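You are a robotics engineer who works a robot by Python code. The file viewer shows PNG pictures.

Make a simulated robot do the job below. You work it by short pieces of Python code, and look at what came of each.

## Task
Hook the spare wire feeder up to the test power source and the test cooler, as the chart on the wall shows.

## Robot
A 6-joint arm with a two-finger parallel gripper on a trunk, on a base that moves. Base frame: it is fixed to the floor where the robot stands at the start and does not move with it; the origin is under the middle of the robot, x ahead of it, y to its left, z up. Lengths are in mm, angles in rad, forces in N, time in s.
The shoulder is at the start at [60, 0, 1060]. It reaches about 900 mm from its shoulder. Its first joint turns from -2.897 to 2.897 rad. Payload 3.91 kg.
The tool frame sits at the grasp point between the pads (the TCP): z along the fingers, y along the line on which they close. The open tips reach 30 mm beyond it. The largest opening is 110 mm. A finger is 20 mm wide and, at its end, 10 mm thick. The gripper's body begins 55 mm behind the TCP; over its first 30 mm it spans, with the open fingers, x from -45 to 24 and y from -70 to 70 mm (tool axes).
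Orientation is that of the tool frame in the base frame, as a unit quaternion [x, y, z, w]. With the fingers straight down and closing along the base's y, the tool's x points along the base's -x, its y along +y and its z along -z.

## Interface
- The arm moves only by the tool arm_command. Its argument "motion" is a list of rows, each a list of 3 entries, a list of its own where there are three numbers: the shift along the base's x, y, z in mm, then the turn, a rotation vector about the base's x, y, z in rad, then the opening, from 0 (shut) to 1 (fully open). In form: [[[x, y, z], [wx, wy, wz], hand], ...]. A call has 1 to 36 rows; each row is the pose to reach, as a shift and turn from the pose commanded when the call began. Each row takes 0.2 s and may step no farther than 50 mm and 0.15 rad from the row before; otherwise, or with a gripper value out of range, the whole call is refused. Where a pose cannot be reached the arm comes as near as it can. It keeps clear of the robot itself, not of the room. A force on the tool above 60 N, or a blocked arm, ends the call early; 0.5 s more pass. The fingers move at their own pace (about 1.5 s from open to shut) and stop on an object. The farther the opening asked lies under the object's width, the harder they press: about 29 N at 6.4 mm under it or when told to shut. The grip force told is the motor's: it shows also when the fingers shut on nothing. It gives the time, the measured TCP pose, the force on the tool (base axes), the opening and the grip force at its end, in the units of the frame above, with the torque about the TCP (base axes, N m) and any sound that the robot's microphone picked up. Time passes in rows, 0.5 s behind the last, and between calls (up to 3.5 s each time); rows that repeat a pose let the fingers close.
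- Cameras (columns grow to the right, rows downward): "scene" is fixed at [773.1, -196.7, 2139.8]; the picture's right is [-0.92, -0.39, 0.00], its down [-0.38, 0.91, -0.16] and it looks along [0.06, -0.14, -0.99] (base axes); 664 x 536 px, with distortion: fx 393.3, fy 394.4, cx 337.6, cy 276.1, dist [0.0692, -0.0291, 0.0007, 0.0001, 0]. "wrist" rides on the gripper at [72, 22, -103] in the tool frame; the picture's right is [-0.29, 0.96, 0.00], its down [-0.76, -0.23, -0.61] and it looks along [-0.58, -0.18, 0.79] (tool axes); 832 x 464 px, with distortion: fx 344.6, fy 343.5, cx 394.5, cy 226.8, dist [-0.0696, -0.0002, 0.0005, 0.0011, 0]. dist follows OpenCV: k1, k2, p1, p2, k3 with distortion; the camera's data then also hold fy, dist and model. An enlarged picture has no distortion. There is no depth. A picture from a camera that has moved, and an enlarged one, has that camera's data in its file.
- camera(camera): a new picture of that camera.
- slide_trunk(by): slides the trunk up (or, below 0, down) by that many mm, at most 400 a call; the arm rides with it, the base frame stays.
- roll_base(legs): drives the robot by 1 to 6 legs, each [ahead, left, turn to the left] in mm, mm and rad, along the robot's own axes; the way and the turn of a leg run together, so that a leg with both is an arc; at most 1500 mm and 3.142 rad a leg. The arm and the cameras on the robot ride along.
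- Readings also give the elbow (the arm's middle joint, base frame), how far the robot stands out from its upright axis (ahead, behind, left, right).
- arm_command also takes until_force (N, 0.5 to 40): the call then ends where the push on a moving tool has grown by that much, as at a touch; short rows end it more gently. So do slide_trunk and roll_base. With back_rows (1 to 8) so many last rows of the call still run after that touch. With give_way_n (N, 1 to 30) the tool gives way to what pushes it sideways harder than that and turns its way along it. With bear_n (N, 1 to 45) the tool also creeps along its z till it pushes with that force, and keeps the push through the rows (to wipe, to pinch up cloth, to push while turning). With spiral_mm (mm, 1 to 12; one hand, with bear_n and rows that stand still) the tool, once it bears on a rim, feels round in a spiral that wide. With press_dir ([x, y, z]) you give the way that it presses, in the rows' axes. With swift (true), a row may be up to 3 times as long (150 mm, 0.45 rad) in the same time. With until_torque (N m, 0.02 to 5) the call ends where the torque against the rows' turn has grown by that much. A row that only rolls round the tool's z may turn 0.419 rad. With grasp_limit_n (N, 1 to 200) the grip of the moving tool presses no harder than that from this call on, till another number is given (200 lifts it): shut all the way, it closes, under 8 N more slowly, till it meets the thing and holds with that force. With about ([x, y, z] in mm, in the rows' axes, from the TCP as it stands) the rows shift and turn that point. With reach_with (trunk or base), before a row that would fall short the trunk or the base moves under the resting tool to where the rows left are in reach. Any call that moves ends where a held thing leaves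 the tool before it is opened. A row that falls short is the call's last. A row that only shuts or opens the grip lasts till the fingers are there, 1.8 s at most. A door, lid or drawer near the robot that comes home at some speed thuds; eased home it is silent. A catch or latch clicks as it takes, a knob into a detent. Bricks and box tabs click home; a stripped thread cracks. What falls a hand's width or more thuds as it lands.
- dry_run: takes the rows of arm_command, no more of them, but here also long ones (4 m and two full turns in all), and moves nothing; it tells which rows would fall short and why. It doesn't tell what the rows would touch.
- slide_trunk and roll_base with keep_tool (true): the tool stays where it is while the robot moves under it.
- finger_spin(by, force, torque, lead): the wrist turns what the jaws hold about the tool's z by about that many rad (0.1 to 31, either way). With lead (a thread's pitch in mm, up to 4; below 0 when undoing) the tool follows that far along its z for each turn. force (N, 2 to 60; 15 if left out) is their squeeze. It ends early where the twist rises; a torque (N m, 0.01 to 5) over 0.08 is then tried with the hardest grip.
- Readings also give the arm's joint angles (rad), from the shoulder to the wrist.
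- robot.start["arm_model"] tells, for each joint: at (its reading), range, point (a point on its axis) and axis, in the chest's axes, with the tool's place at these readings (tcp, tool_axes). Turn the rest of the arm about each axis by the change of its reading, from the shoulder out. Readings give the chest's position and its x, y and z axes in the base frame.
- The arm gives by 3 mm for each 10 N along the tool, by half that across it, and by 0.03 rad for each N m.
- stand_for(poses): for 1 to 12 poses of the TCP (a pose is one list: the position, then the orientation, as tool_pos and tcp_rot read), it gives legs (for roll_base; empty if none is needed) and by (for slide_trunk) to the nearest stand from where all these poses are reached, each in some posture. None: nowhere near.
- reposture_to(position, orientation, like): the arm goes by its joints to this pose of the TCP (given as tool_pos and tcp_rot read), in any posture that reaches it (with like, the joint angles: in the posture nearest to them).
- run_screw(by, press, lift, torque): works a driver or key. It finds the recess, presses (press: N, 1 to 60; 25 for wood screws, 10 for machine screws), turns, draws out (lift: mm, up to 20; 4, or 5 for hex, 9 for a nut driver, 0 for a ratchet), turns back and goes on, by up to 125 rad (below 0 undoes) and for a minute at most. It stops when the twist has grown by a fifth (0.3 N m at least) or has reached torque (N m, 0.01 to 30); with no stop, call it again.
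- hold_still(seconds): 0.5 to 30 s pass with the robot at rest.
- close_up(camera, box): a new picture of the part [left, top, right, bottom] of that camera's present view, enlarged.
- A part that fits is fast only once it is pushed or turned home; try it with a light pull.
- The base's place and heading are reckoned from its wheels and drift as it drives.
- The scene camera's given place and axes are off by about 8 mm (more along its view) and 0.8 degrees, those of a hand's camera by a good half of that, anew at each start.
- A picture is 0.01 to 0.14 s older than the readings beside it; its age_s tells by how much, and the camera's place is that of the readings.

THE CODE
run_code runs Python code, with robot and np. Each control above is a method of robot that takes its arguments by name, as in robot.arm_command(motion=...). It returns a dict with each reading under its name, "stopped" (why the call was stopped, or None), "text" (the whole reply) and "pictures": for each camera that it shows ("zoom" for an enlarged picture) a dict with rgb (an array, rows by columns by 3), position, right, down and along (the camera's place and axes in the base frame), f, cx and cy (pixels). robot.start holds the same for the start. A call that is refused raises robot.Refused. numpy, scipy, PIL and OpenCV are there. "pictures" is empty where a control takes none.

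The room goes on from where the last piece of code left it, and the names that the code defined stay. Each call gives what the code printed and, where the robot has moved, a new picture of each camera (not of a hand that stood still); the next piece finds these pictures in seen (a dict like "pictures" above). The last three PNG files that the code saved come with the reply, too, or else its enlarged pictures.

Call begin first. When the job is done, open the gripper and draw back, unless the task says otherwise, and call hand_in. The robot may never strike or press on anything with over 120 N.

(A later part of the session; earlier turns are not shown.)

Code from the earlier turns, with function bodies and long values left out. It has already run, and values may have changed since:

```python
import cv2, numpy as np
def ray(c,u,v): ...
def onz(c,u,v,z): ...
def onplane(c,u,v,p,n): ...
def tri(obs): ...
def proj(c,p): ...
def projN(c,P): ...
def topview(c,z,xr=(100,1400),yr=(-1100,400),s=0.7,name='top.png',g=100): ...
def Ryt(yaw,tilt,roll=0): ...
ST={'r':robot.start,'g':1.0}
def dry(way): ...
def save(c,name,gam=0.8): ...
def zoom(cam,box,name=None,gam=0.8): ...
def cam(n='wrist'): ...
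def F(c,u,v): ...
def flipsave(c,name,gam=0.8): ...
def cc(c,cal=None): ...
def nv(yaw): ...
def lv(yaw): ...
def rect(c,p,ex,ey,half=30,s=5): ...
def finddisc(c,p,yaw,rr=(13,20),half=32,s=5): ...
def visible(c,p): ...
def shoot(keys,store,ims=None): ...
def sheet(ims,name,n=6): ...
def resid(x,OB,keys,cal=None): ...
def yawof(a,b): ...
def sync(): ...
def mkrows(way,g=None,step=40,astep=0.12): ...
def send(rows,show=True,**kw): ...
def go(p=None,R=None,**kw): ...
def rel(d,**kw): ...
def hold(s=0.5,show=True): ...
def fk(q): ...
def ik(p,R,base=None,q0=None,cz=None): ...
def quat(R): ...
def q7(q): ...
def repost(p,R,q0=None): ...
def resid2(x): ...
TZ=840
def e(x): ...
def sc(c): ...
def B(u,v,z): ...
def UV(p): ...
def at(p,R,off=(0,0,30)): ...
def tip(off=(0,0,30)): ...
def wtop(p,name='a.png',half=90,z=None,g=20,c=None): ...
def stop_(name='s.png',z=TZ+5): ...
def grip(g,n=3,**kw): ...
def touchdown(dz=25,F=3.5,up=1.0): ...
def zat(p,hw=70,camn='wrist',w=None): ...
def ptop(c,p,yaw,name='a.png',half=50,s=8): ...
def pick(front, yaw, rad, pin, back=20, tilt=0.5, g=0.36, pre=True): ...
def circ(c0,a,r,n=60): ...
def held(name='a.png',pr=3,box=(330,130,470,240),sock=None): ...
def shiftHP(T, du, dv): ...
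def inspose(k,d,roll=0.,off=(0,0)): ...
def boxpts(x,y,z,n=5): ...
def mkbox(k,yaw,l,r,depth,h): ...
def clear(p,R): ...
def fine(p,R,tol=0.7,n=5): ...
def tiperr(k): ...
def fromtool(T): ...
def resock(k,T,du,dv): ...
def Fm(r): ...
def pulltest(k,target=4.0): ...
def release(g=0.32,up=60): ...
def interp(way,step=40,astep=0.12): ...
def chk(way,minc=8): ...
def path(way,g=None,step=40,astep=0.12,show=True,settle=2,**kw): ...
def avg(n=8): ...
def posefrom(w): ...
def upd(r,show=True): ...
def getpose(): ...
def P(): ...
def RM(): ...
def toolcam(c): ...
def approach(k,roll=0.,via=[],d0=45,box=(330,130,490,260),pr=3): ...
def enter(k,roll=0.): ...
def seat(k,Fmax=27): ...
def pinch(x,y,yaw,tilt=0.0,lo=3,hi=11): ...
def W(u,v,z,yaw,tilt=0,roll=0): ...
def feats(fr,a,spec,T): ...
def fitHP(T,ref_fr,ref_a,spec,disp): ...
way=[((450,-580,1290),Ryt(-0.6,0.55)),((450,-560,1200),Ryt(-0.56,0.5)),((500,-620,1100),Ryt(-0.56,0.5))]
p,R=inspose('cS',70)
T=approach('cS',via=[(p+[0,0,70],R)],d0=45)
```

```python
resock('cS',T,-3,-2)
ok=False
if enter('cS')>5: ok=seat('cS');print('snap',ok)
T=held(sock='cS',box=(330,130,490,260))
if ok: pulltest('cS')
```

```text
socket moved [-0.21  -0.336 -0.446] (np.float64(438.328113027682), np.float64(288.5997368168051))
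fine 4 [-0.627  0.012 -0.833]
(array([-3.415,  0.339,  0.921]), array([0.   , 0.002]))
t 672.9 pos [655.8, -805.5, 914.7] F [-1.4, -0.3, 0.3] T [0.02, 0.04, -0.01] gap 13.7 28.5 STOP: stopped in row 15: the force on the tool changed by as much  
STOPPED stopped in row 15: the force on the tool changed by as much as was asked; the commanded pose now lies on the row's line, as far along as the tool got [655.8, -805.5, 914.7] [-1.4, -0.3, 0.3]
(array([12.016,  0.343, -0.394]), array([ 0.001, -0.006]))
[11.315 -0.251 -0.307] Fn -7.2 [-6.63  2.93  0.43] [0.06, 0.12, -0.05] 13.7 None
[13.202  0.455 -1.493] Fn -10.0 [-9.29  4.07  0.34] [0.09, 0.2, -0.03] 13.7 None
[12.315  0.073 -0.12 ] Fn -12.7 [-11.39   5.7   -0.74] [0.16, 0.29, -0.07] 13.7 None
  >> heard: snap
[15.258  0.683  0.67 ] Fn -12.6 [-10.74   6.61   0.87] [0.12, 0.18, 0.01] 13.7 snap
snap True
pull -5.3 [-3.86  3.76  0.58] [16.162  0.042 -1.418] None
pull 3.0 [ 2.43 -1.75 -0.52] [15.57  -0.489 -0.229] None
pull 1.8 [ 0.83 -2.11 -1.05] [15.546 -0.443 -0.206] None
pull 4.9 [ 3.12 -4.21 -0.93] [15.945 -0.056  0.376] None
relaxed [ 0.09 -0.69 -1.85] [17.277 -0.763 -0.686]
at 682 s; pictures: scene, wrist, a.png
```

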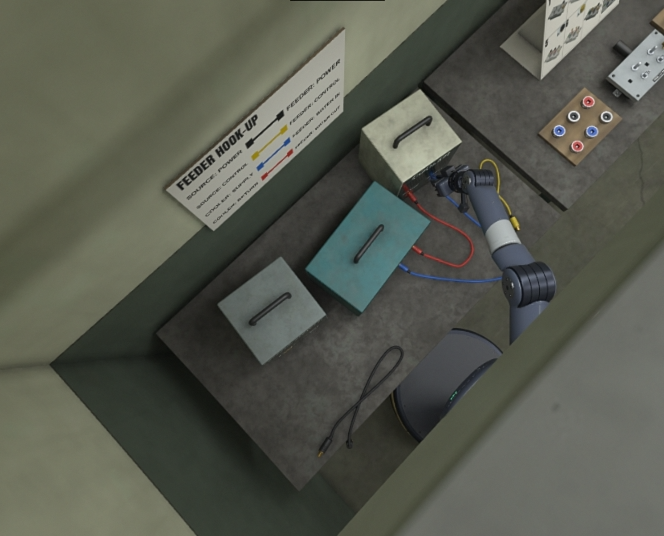

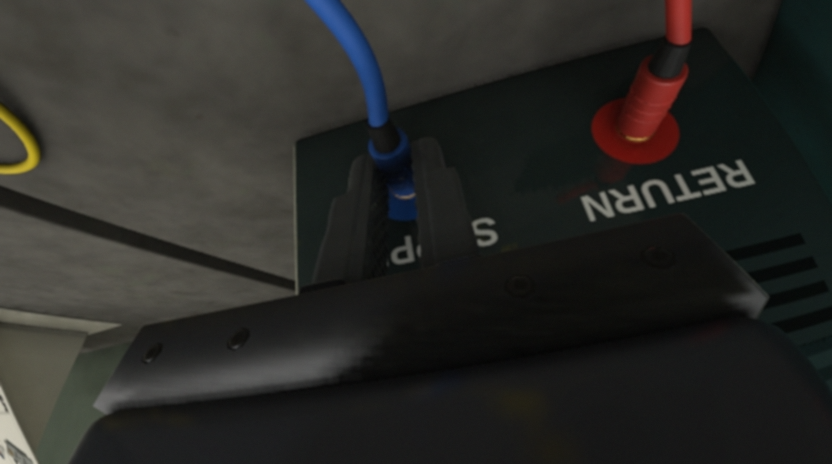

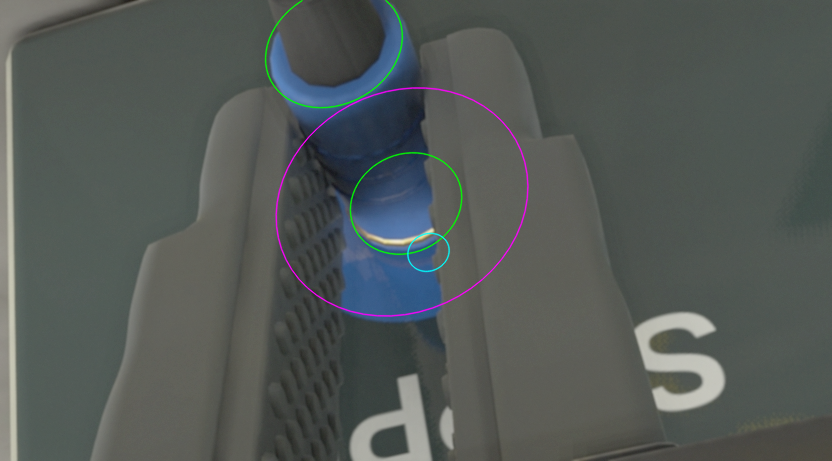

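```python
release()
R=Ryt(-0.15,0.05);pp=np.array([572,-246,844.])
way=[(ST['cp']+[-50,30,80],None),(at(B(650,-200,1020),Ryt(-0.3,0.2)),Ryt(-0.3,0.2)),(at(pp+[0,0,130],R),R),(at(pp+[0,0,55],R),R)]
r=path(chk(way),g=0.32,step=30,settle=4)
wtop(pp,half=80,g=20)
stop_('b.png');
```

```text
t 683.3 pos [659.4, -807.8, 915.4] F [0.1, -0.2, -0.5] T [0.01, 0.01, 0.01] gap 35.7 0.1 STOP:  
t 684.7 pos [634.2, -790.1, 967.5] F [0.2, 0.2, 0.0] T [-0.01, 0.0, 0.02] gap 35.7 0.0 STOP:  
chk ok [-0.31   0.48   1.937 -0.006  0.674  0.076] (58, 'bump', 'c')
t 691.4 pos [569.9, -247.2, 931.0] F [1.1, 1.3, 0.7] T [0.02, 0.03, 0.01] gap 35.7 0.1 STOP:
at 691 s; pictures: scene, wrist, a.png, b.png
```

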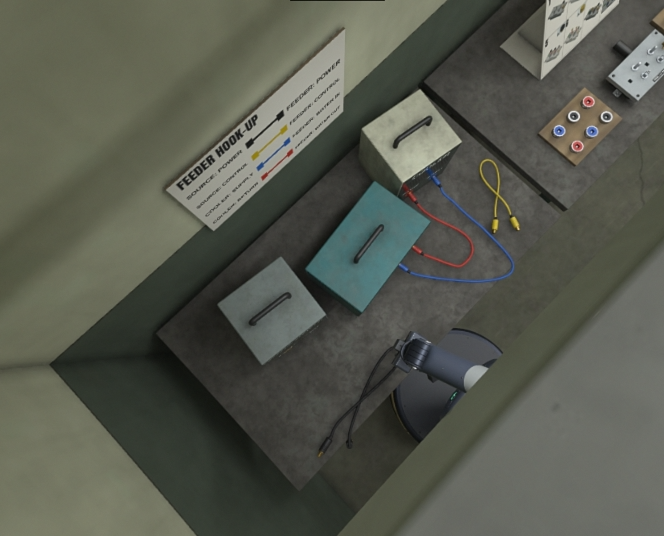

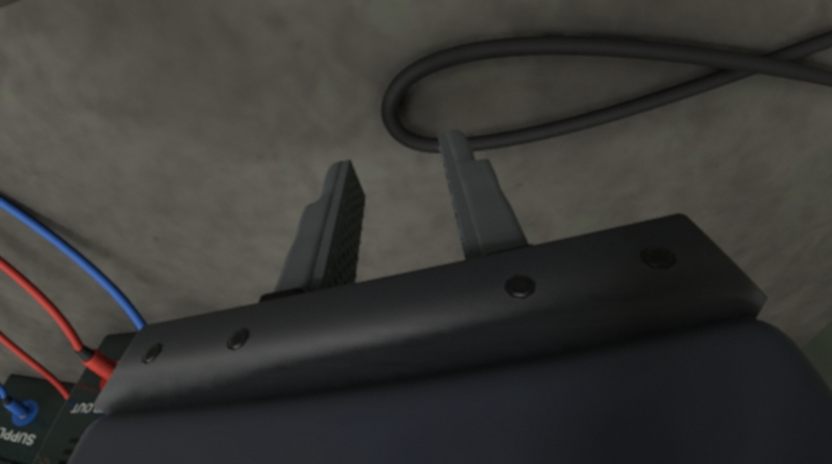

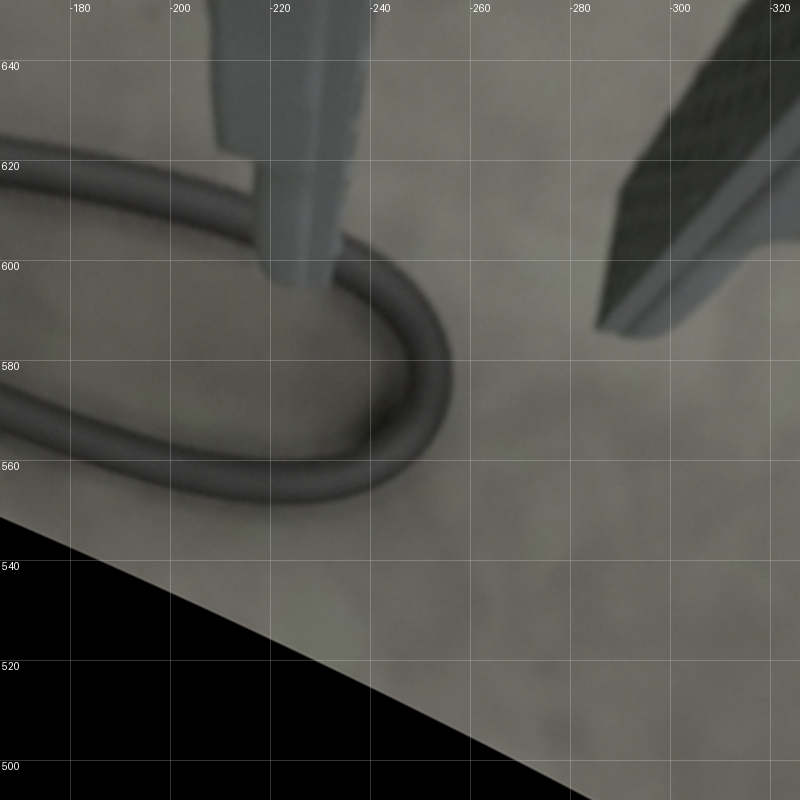

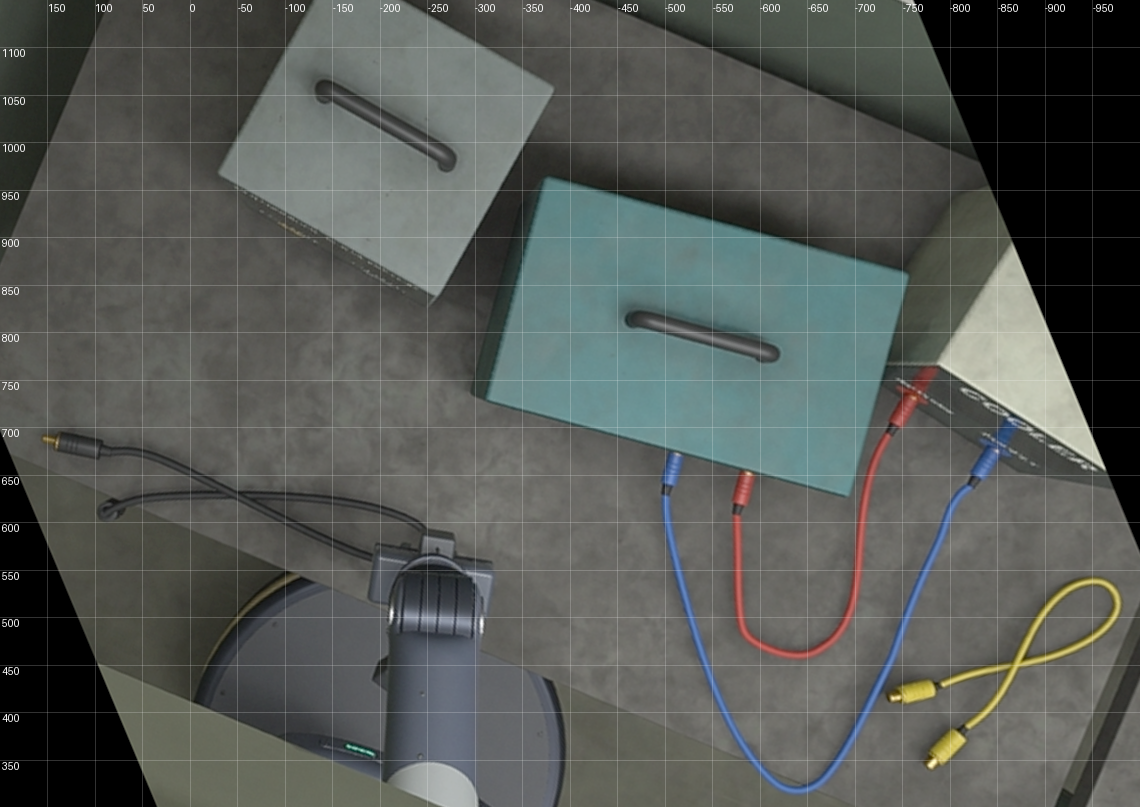

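```python
R=Ryt(0.0,0.0);path(chk([(at((578,-251,885),R),R)]),g=0.22,settle=4,show=False)
pinch(578,-251,0.0,0.0,5,10)
way=[]
for (x,y,z,yw,tl) in[(580,-250,900,0,0),(610,-200,1040,-0.1,0.1),(650,-90,1180,-0.2,0.3),(690,-10,1270,-0.3,0.45),(715,10,1330,-0.4,0.55)]:
    R=Ryt(yw,tl);way.append((at((x,y,z),R),R))
r=path(chk(way),step=12,settle=5);print(Fm(r));hold(2)
zoom('scene',[250,340,450,520],'b.png');
```

```text
chk ok [-0.295  0.547  1.885 -0.     0.709 -0.093] (105, 'wrist', 'f')
chk ok [-0.295  0.628  1.895 -0.     0.618 -0.093] (99, 'body', 't')
t 696.0 pos [578.3, -251.4, 869.9] F [0.9, 0.5, 0.8] T [-0.02, 0.0, 0.05] gap 24.6 0.1 STOP: stopped in row 9: the force on the tool changed by as much a 
STOPPED stopped in row 9: the force on the tool changed by as much as was asked; the commanded pose now lies on the row's line, as far along as the tool got [578.3, -251.4, 869.9] [0.9, 0.5, 0.8]
low corner z 839.2873510985212
t 696.7 pos [578.4, -251.7, 870.0] F [-1.3, 0.4, 0.0] T [-0.02, 0.03, 0.01] gap 24.6 0.1 STOP:  
t 698.3 pos [578.4, -251.8, 870.5] F [-0.1, 0.0, 0.4] T [0.0, -0.01, 0.05] gap 10.6 29.6 STOP:  
Traceback (most recent call last):
  File "code90", line 3, in <module>
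    pinch(578,-251,0.0,0.0,5,10)
    ~~~~~^^^^^^^^^^^^^^^^^^^^^^^
  File "code63", line 4, in pinch
    touchdown(22);grip(0.0,5);assert lo<ST['r']['finger_gap']<hi
                                     ^^^^^^^^^^^^^^^^^^^^^^^^^^^
AssertionError
at 699 s; pictures: scene, wrist
```

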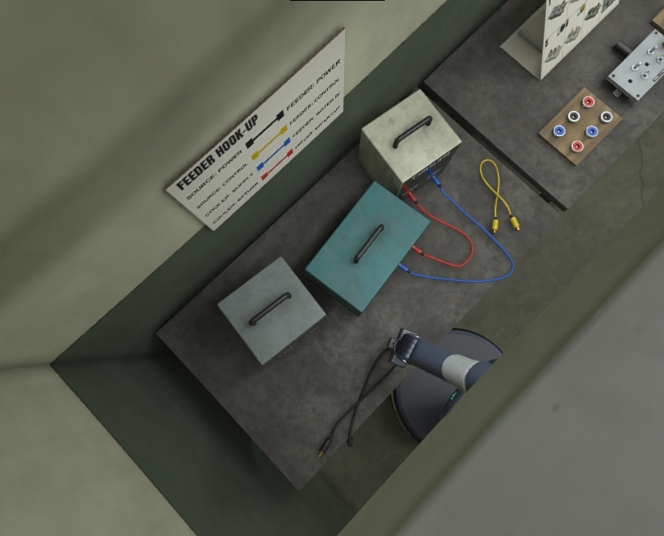

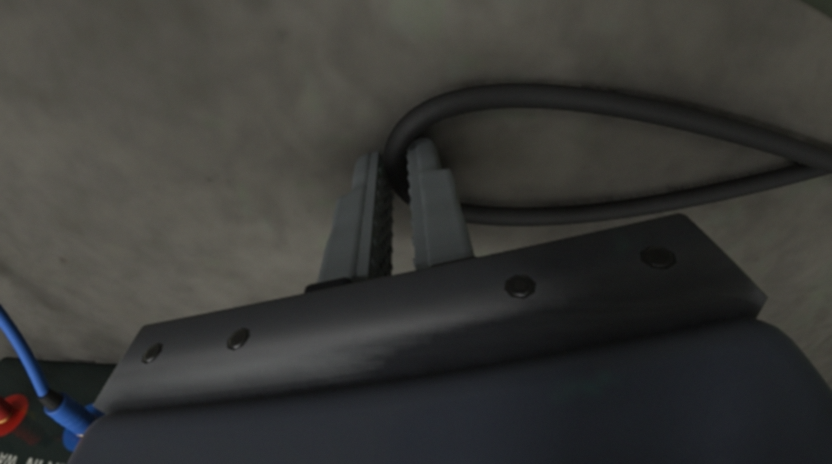

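```python
way=[]
for (x,y,z,yw,tl) in[(590,-250,870,0,0),(660,-225,960,-0.1,0.05),(700,-170,1050,-0.2,0.15)]:
    R=Ryt(yw,tl);way.append((at((x,y,z),R),R))
r=path(chk(way),step=10,settle=4);print(Fm(r))
```

```text
chk ok [-0.51   0.463  1.397 -0.052  1.139  0.34 ] (53, 'bump', 'f')
t 709.5 pos [696.8, -167.5, 1080.0] F [-0.9, 0.9, 0.0] T [-0.02, 0.17, 0.13] gap 8.7 28.5 STOP:  
[-1.18  0.56 -0.92]
at 710 s; pictures: scene, wrist
```

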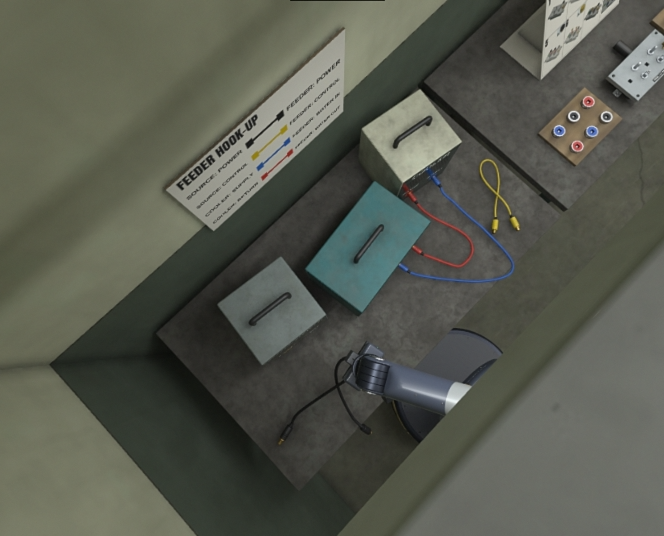

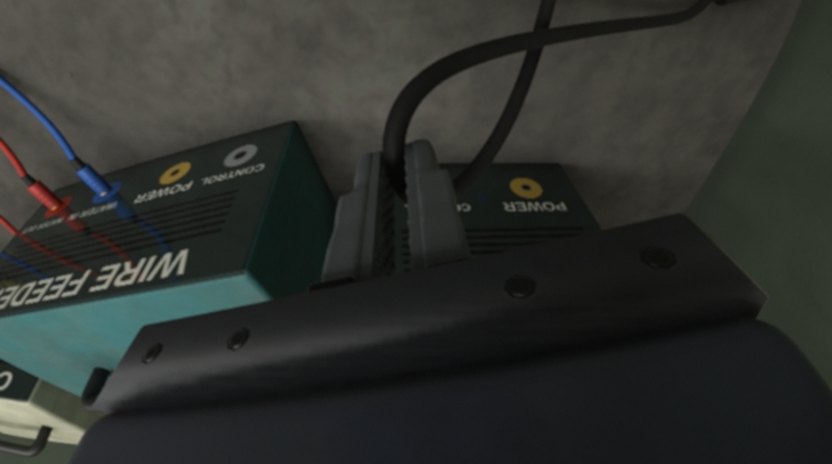

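```python
zoom('scene',[260,340,420,480],'a.png')
way=[]
for (x,y,z,yw,tl) in[(640,-130,1080,-0.2,0.2),(620,-70,1170,-0.2,0.3),(620,-30,1260,-0.25,0.4)]:
    R=Ryt(yw,tl);way.append((at((x,y,z),R),R))
r=path(chk(way),step=10,settle=5);print(Fm(r))
zoom('scene',[260,340,460,520],'b.png');
```

```text
chk ok [-0.982  0.197  1.149 -0.296  1.524  0.817] (131, 'body', 'f')
t 716.7 pos [611.8, -25.1, 1289.9] F [-0.2, 0.0, -2.3] T [0.02, 0.14, -0.01] gap 8.2 29.3 STOP:  
[-0.01  0.13 -2.06]
at 718 s; pictures: scene, wrist, a.png, b.png
```

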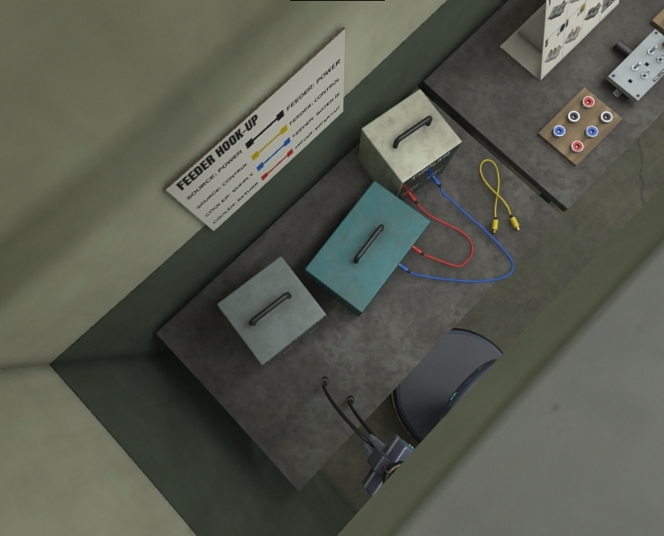

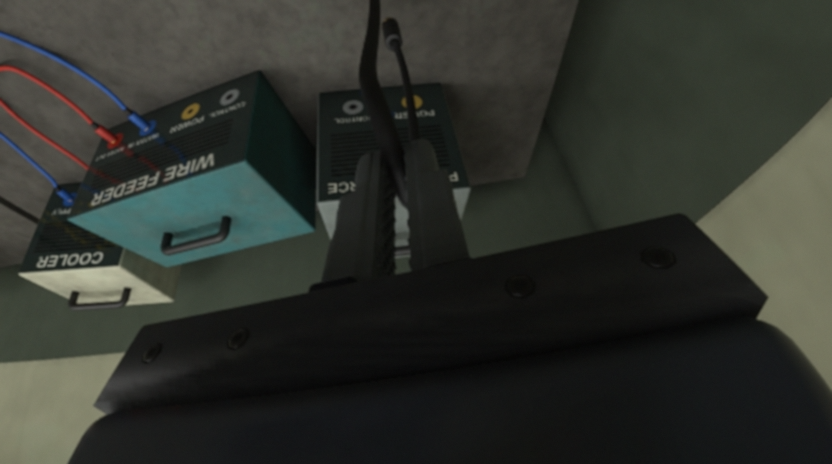

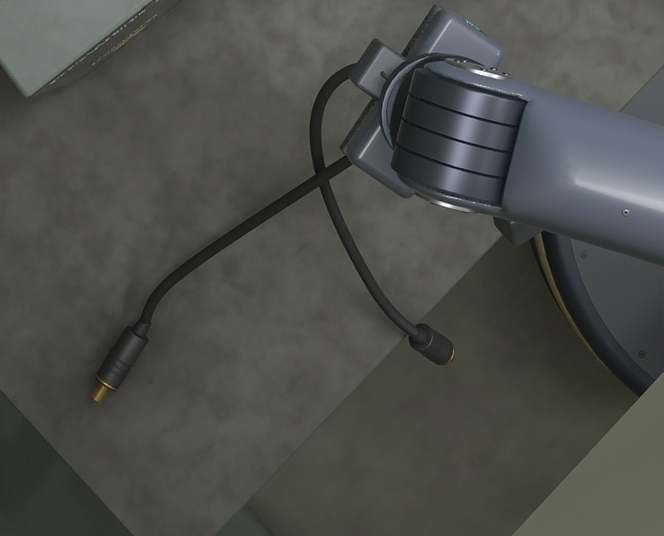

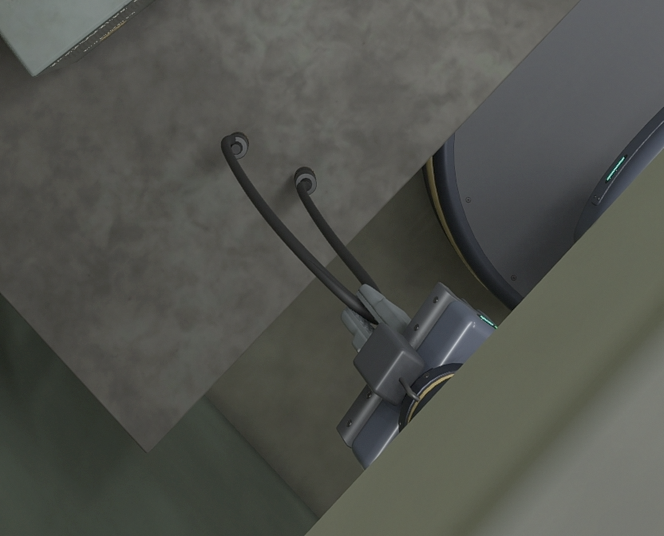

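```python
s=sc(seen['scene']);w=cc(seen['wrist'])
p,e_=tri([(s,325,379),(w,391,30)]);print(UV(p),e_,UV(tip()))
way=[W(620,290,1275,-0.45,0.4)]
r=path(chk(way),step=8,settle=8);hold(2)
way=[W(622,290,1235,-0.45,0.4),W(650,200,1185,-0.5,0.3),W(675,70,1080,-0.5,0.15),W(680,-40,970,-0.5,0.05)]
r=path(chk(way),step=10,settle=4)
s=sc(zoom('scene',[260,280,460,480]));topview(s,TZ+7.5,xr=(450,950),yr=(-500,200),s=1.5,name='a.png',g=50)
```

```text
[731.421 220.64  907.647] [2.188 2.188] [ 585.826  209.886 1261.571]
chk ok [-1.043  0.524  0.682 -0.361  1.737  1.008] (392, 'body', 'f')
t 725.9 pos [674.3, 42.7, 1302.1] F [-0.6, 0.0, -0.9] T [0.07, 0.12, -0.04] gap 8.2 29.0 STOP:  
t 728.6 pos [674.3, 42.7, 1302.1] F [0.0, 0.5, -1.7] T [0.07, 0.15, 0.02] gap 8.2 28.6 STOP:  
chk ok [-0.208  0.433  1.713 -0.019  0.949  0.331] (68, 'bump', 'f')
t 740.1 pos [613.9, -291.6, 1000.1] F [0.6, -0.3, -0.4] T [0.05, -0.05, -0.02] gap 8.5 29.1 STOP:
at 740 s; pictures: scene, wrist, a.png
```

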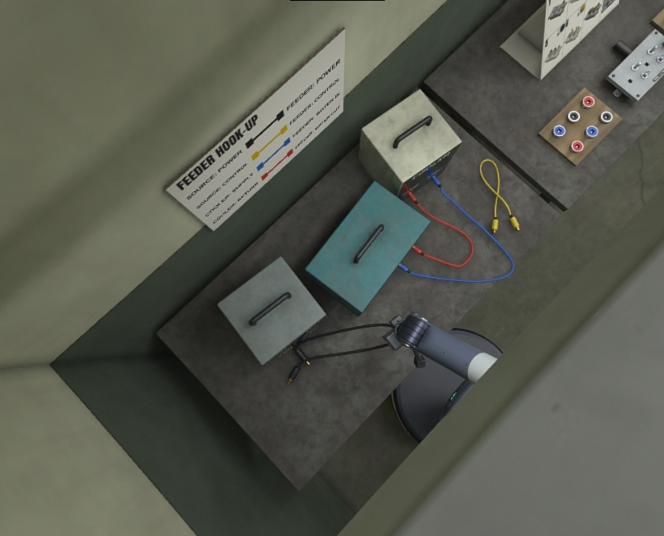

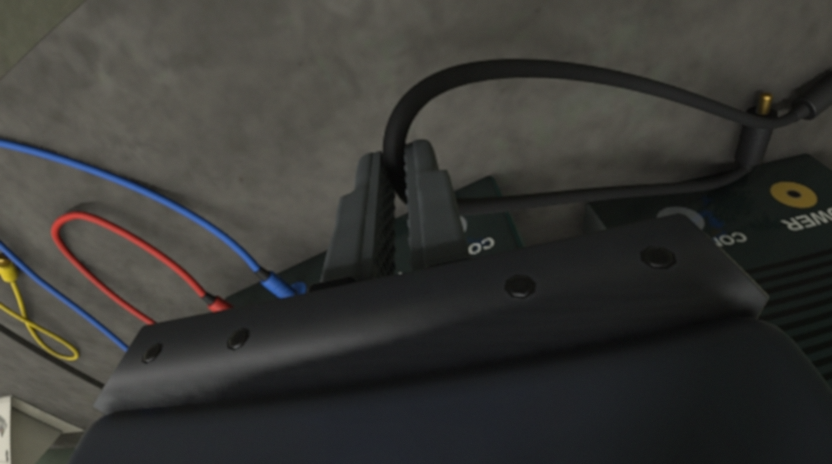

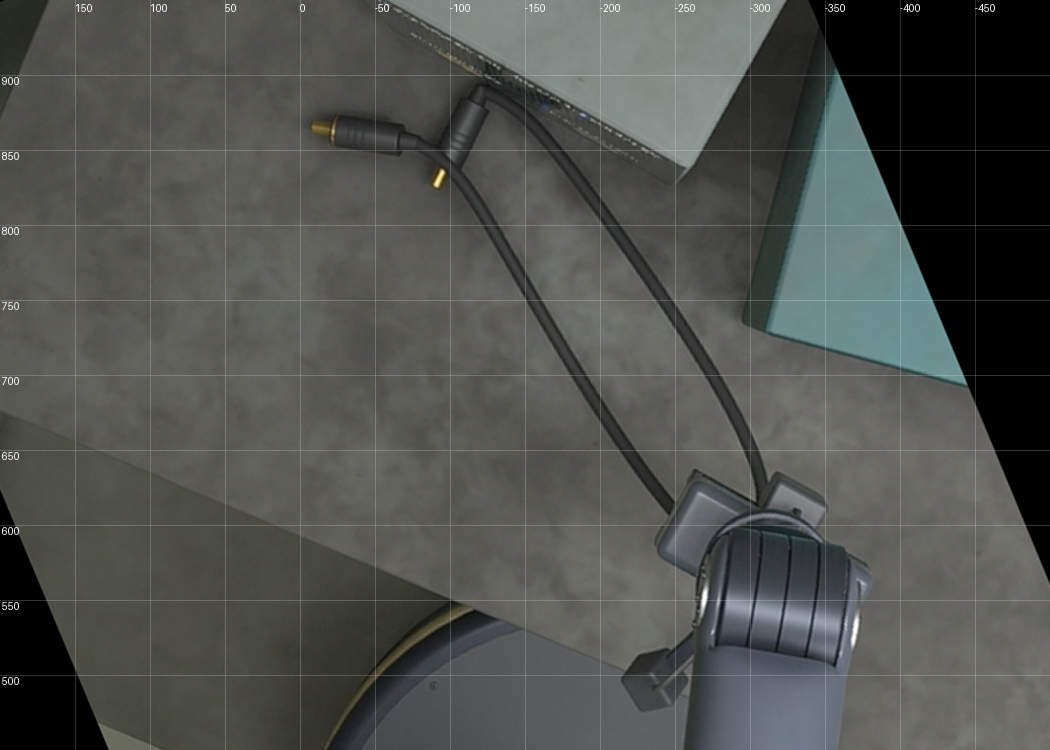

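```python
way=[W(680,-60,960,-0.25,0.05),W(680,-100,920,-0.05,0.05)]
r=path(chk(way),step=6,astep=0.03,settle=4)
s=sc(zoom('scene',[260,280,460,480]));topview(s,TZ+7.5,xr=(450,950),yr=(-500,200),s=1.5,name='a.png',g=50)
```

```text
chk ok [-0.041  0.514  1.785  0.02   0.795 -0.311] (71, 'bump', 'f')
t 744.8 pos [591.6, -347.3, 950.3] F [1.1, 0.0, 0.3] T [0.04, -0.12, -0.1] gap 8.9 29.2 STOP:
at 745 s; pictures: scene, wrist, a.png
```

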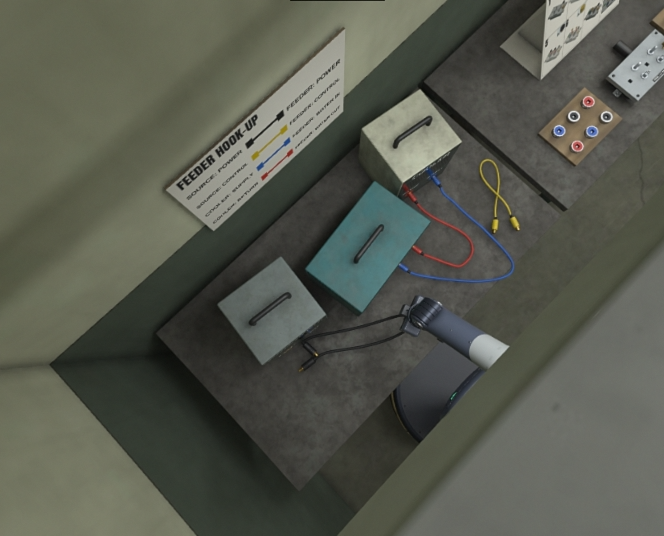

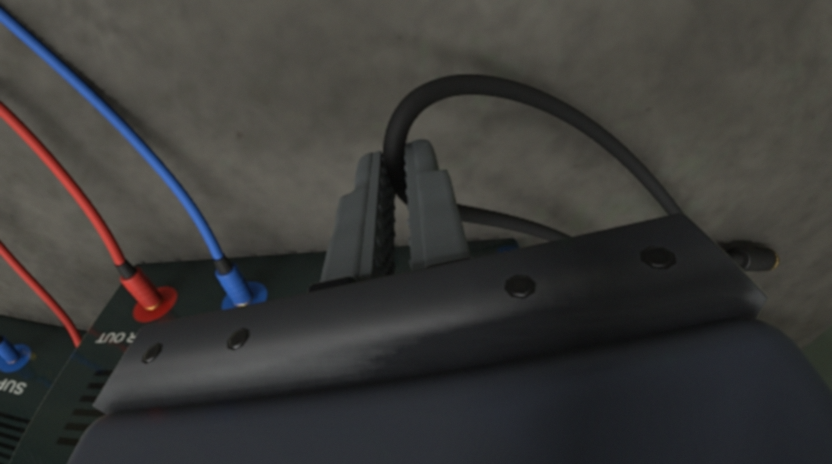

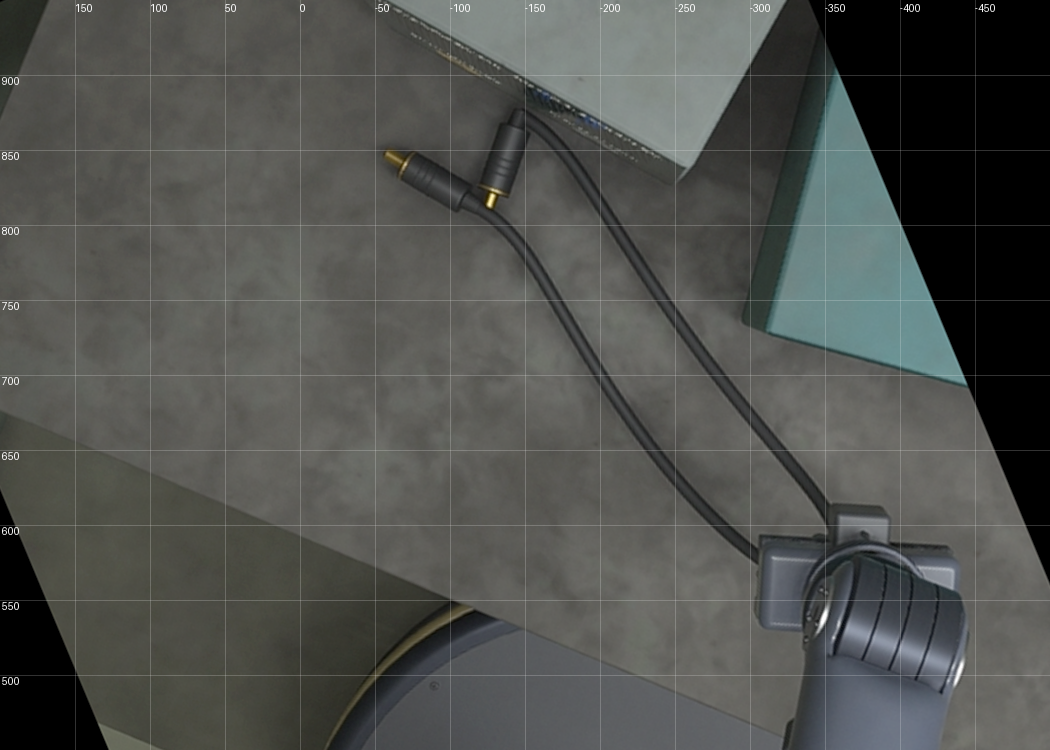

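```python
way=[W(690,-30,1020,-0.3,0.05,0.1),W(700,100,1130,-0.4,0.05,0.2)]
r=path(chk(way),step=14,settle=2)
r=upd(robot.slide_trunk(by=70));sync();print(r['chest position'])
r=path(chk([W(690,200,1260,-0.42,0.05,0.3),W(680,230,1290,-0.42,0.05,0.3)]),step=10,settle=6);hold(3)
zoom('scene',[260,300,460,500],'b.png');
```

```text
chk ok [-0.407  0.375  1.281  0.166  1.361  0.389] (69, 'bump', 'f')
t 749.7 pos [684.6, -173.9, 1159.7] F [-0.4, -0.9, 0.5] T [0.01, 0.03, 0.04] gap 8.1 29.1 STOP:  
t 751.3 pos [684.1, -172.9, 1228.4] F [-0.5, 0.7, -1.9] T [0.01, 0.05, 0.02] gap 8.1 28.8 STOP:  
[166.3, -194.7, 1138.4]
chk ok [-0.636  0.468  0.903  0.204  1.544  0.678] (247, 'body', 'f')
t 757.5 pos [713.0, -48.2, 1318.3] F [0.3, -0.3, -1.9] T [-0.02, 0.06, -0.01] gap 8.1 28.7 STOP:  
t 761.4 pos [713.0, -48.2, 1318.3] F [-0.3, -0.1, -3.4] T [0.0, 0.1, -0.03] gap 8.1 28.6 STOP:
at 762 s; pictures: scene, wrist, b.png
```

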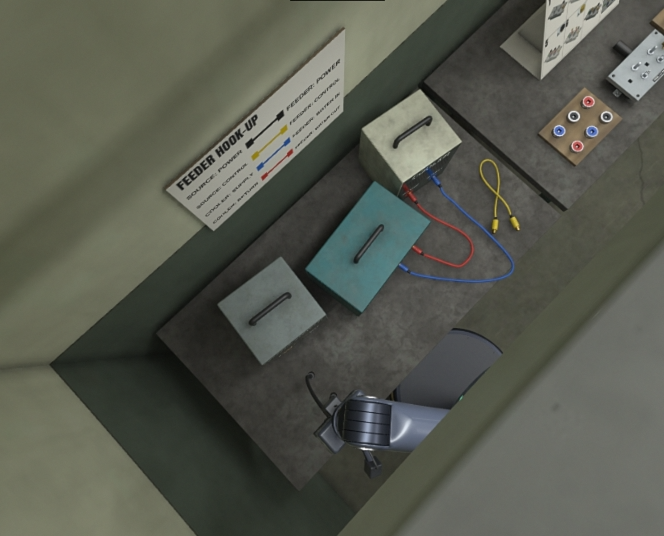

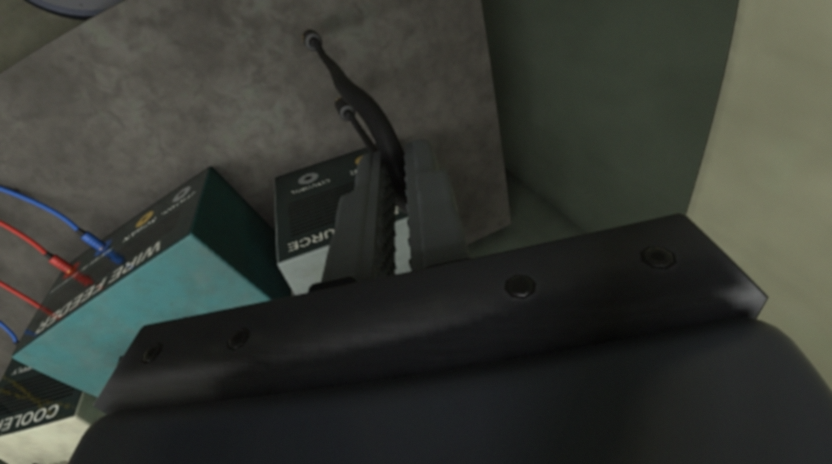

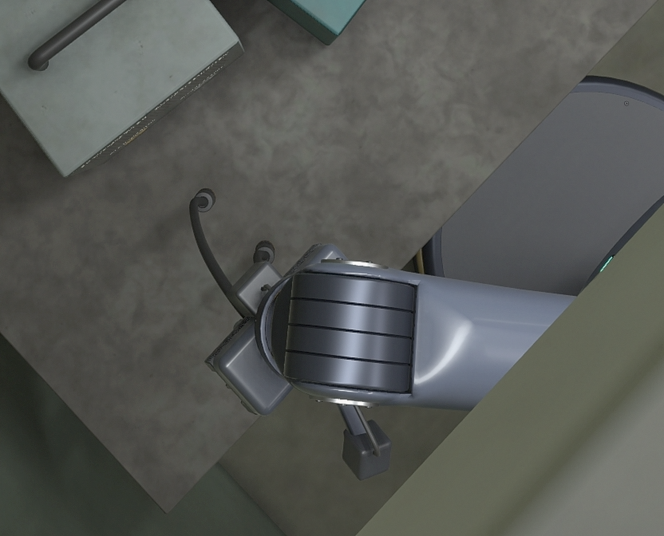

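```python
s=sc(seen['scene']);w=cc(seen['wrist'])
for a,b in(((312,375),(345,108)),((331,393),(312,39))):
    p,e_=tri([(s,*a),(w,*b)]);print(UV(p),e_)
print(UV(tip()))
way=[W(665,330,1275,-0.42,0.0,0.3),W(665,335,1240,-0.42,0.0,0.3),W(650,260,1200,-0.42,0.0,0.3),W(645,170,1150,-0.42,0.0,0.25)]
r=path(chk(way),step=7,settle=4)
s=sc(zoom('scene',[260,280,460,480]));topview(s,TZ+10,xr=(450,950),yr=(-500,200),s=1.5,name='a.png',g=50)
```

```text
[768.702 238.298 919.54 ] [1.313 1.313]
[682.346 241.129 831.083] [2.128 2.128]
[ 678.571  231.353 1287.222]
chk ok [-0.575  0.379  1.436  0.22   1.191  0.539] (219, 'body', 'f')
t 778.1 pos [659.5, -92.6, 1179.8] F [-0.4, 0.3, 0.2] T [0.01, 0.0, -0.01] gap 8.1 28.7 STOP:
at 778 s; pictures: scene, wrist, a.png
```

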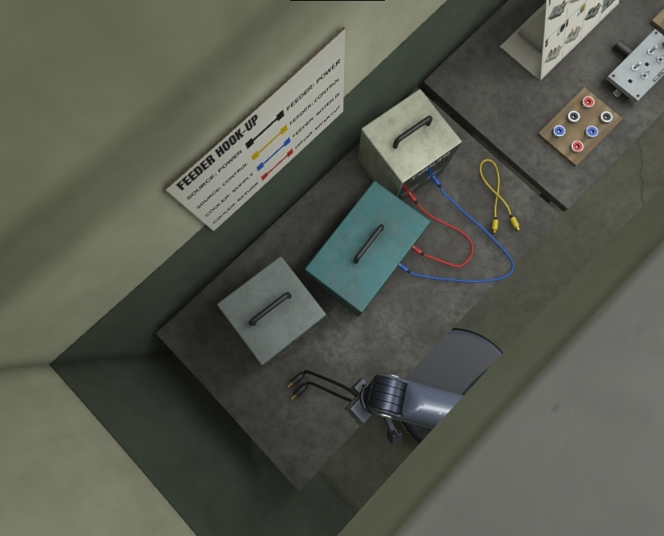

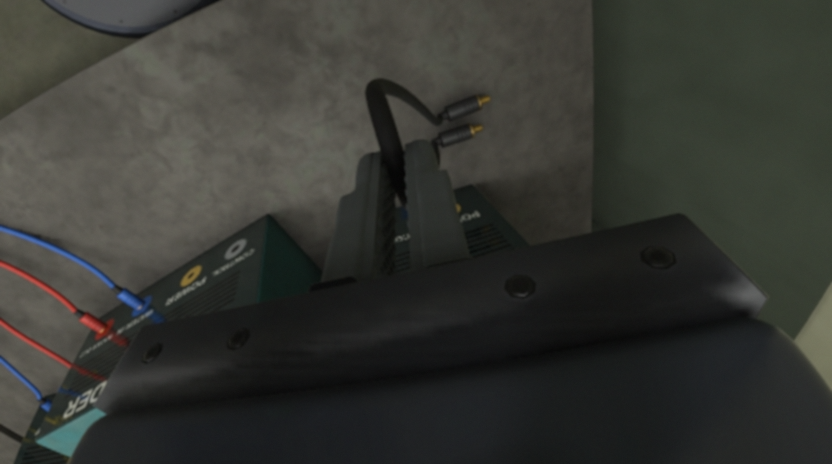

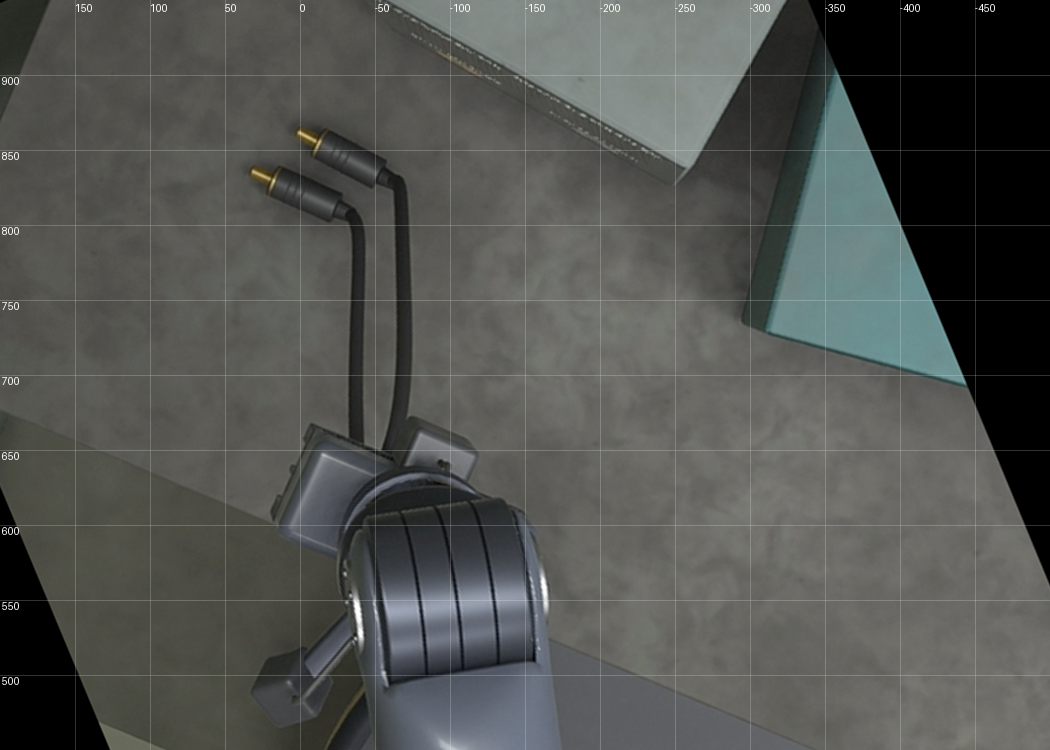

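```python
way=[W(645,150,1135,-0.25,-0.25,0.15),W(655,60,1060,-0.05,-0.25,0.05),W(670,-10,970,0.1,-0.15,0.0)]
r=path(chk(way),step=7,astep=0.04,settle=4)
s=sc(zoom('scene',[260,280,460,480]));topview(s,TZ+10,xr=(450,950),yr=(-500,200),s=1.5,name='a.png',g=50)
```

```text
chk ok [-0.295  0.659  1.623 -0.034  1.006 -0.173] (56, 'bump', 'f')
t 789.5 pos [622.3, -260.0, 999.4] F [-0.7, 0.0, -0.1] T [0.01, 0.01, 0.0] gap 8.3 29.6 STOP:
at 791 s; pictures: scene, wrist, a.png
```

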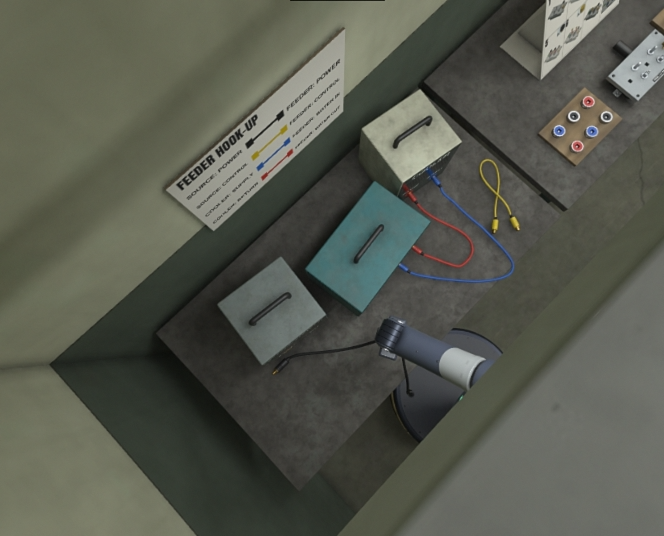

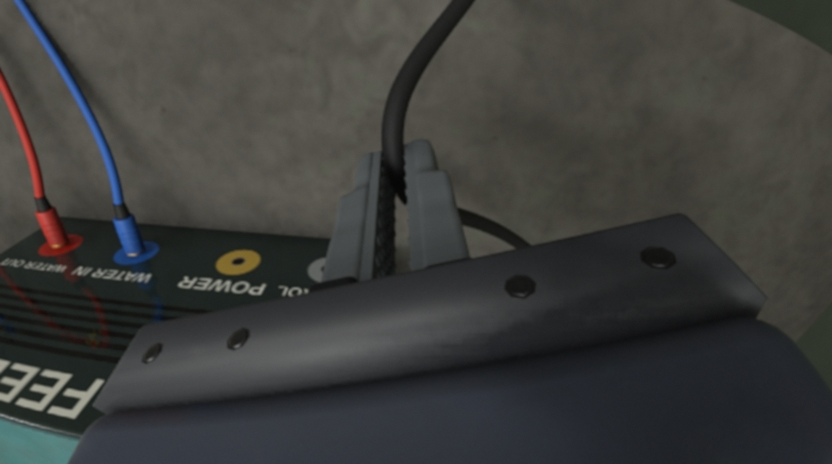

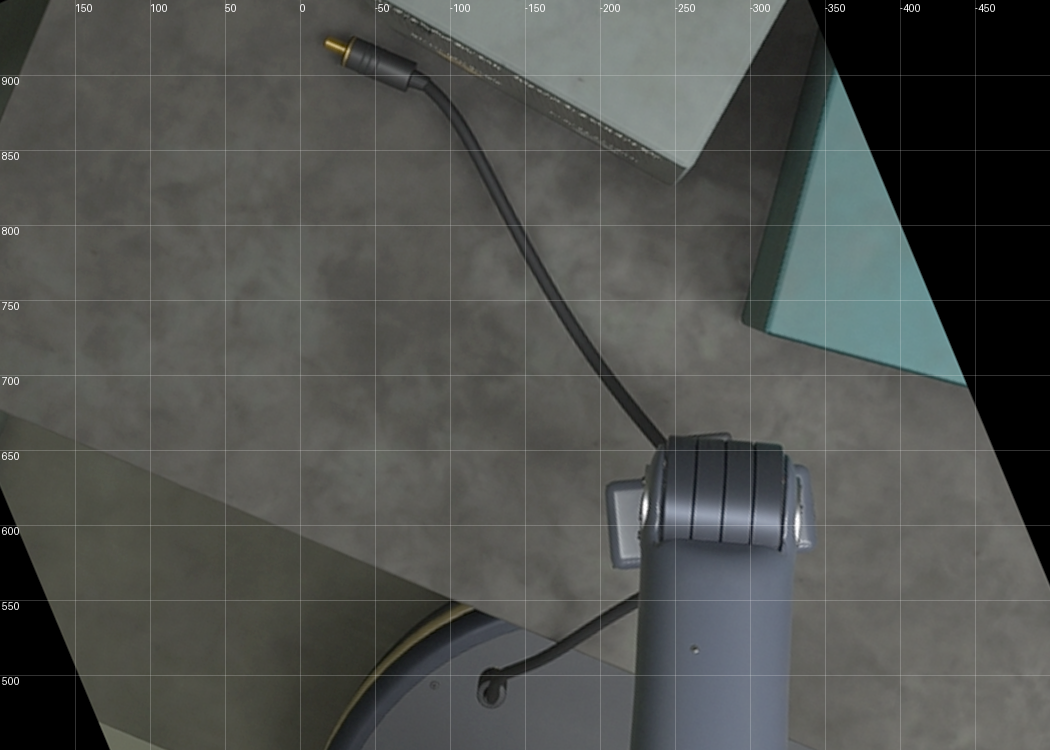

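```python
way=[W(630,20,1060,-0.1,-0.1,0.0),W(620,90,1180,-0.3,0.0,0.0),W(630,160,1290,-0.4,0.0,0.1),W(670,300,1290,-0.42,-0.1,0.2)]
r=path(chk(way),step=10,settle=6);print(Fm(r));hold(4)
zoom('scene',[260,300,460,500],'b.png');
```

```text
chk ok [-0.743  0.75   0.45   0.221  1.864  0.858] (70, 'bump', 'f')
t 805.5 pos [733.4, 20.6, 1320.3] F [0.4, 0.0, -2.0] T [0.01, 0.04, 0.0] gap 8.1 29.7 STOP:  
[ 0.15  0.2  -1.72]
t 810.2 pos [733.4, 20.7, 1320.3] F [0.3, -0.3, -2.0] T [0.02, 0.08, -0.03] gap 8.1 29.0 STOP:
at 811 s; pictures: scene, wrist, b.png
```

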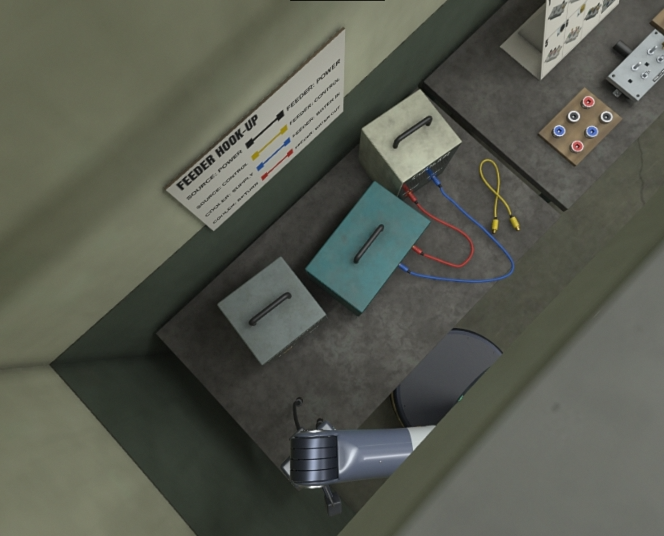

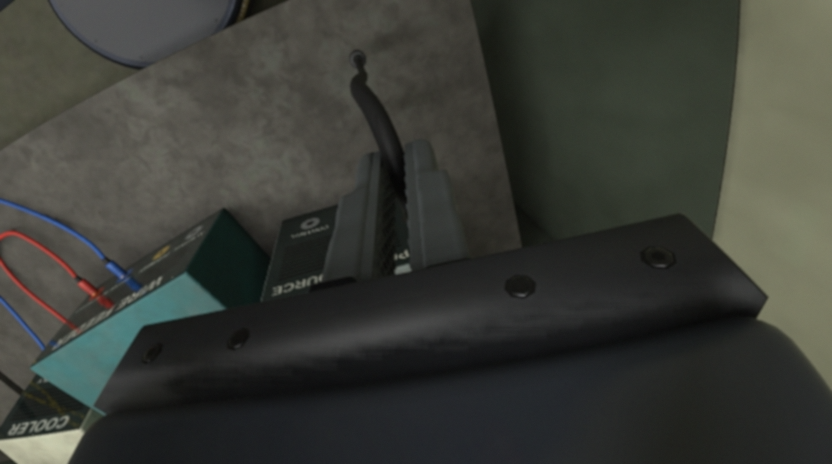

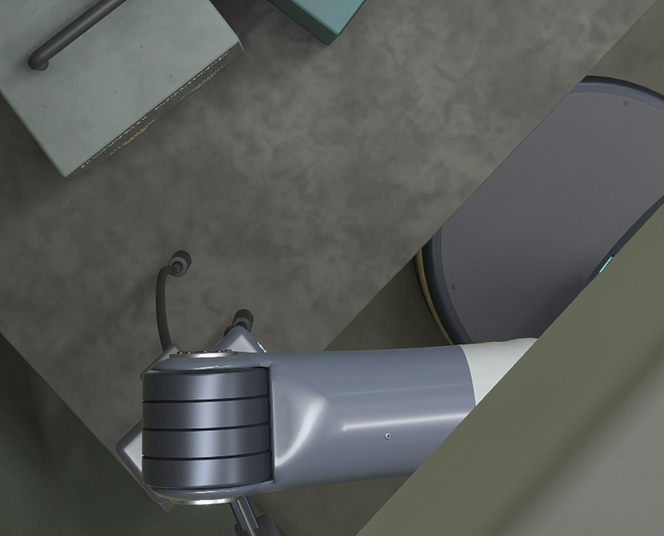

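```python
s=sc(seen['scene']);print(UV(onz(s,298,401,915)),UV(onz(s,318,422,915)))
r=path(chk([W(715,335,1285,-0.42,0.15,0.3)]),step=5,settle=8);hold(3)
way=[W(715,335,1250,-0.42,0.15,0.3),W(675,335,1235,-0.42,0.2,0.3),W(635,330,1205,-0.42,0.25,0.3),W(625,320,1180,-0.42,0.25,0.3)]
r=path(chk(way),step=6,settle=4)
s=sc(zoom('scene',[240,300,440,500]));topview(s,TZ+10,xr=(500,1000),yr=(-450,250),s=1.5,name='a.png',g=50)
```

```text
[744.603 320.995 915.   ] [658.51  320.608 915.   ]
chk ok [-0.777  0.74   0.505  0.101  1.578  0.803] (332, 'body', 's')
t 818.8 pos [780.2, 34.9, 1313.6] F [0.6, -0.1, -2.2] T [0.02, 0.13, 0.0] gap 8.1 29.6 STOP:  
t 822.5 pos [780.1, 35.0, 1313.6] F [-0.4, 0.0, -1.7] T [-0.04, 0.11, -0.01] gap 8.1 29.0 STOP:  
chk ok [-0.924  0.47   1.249 -0.026  1.035  0.927] (301, 'body', 's')
t 829.4 pos [688.4, 57.4, 1209.5] F [0.0, 1.2, -0.7] T [0.04, 0.09, 0.03] gap 8.1 28.9 STOP:
at 831 s; pictures: scene, wrist, a.png
```

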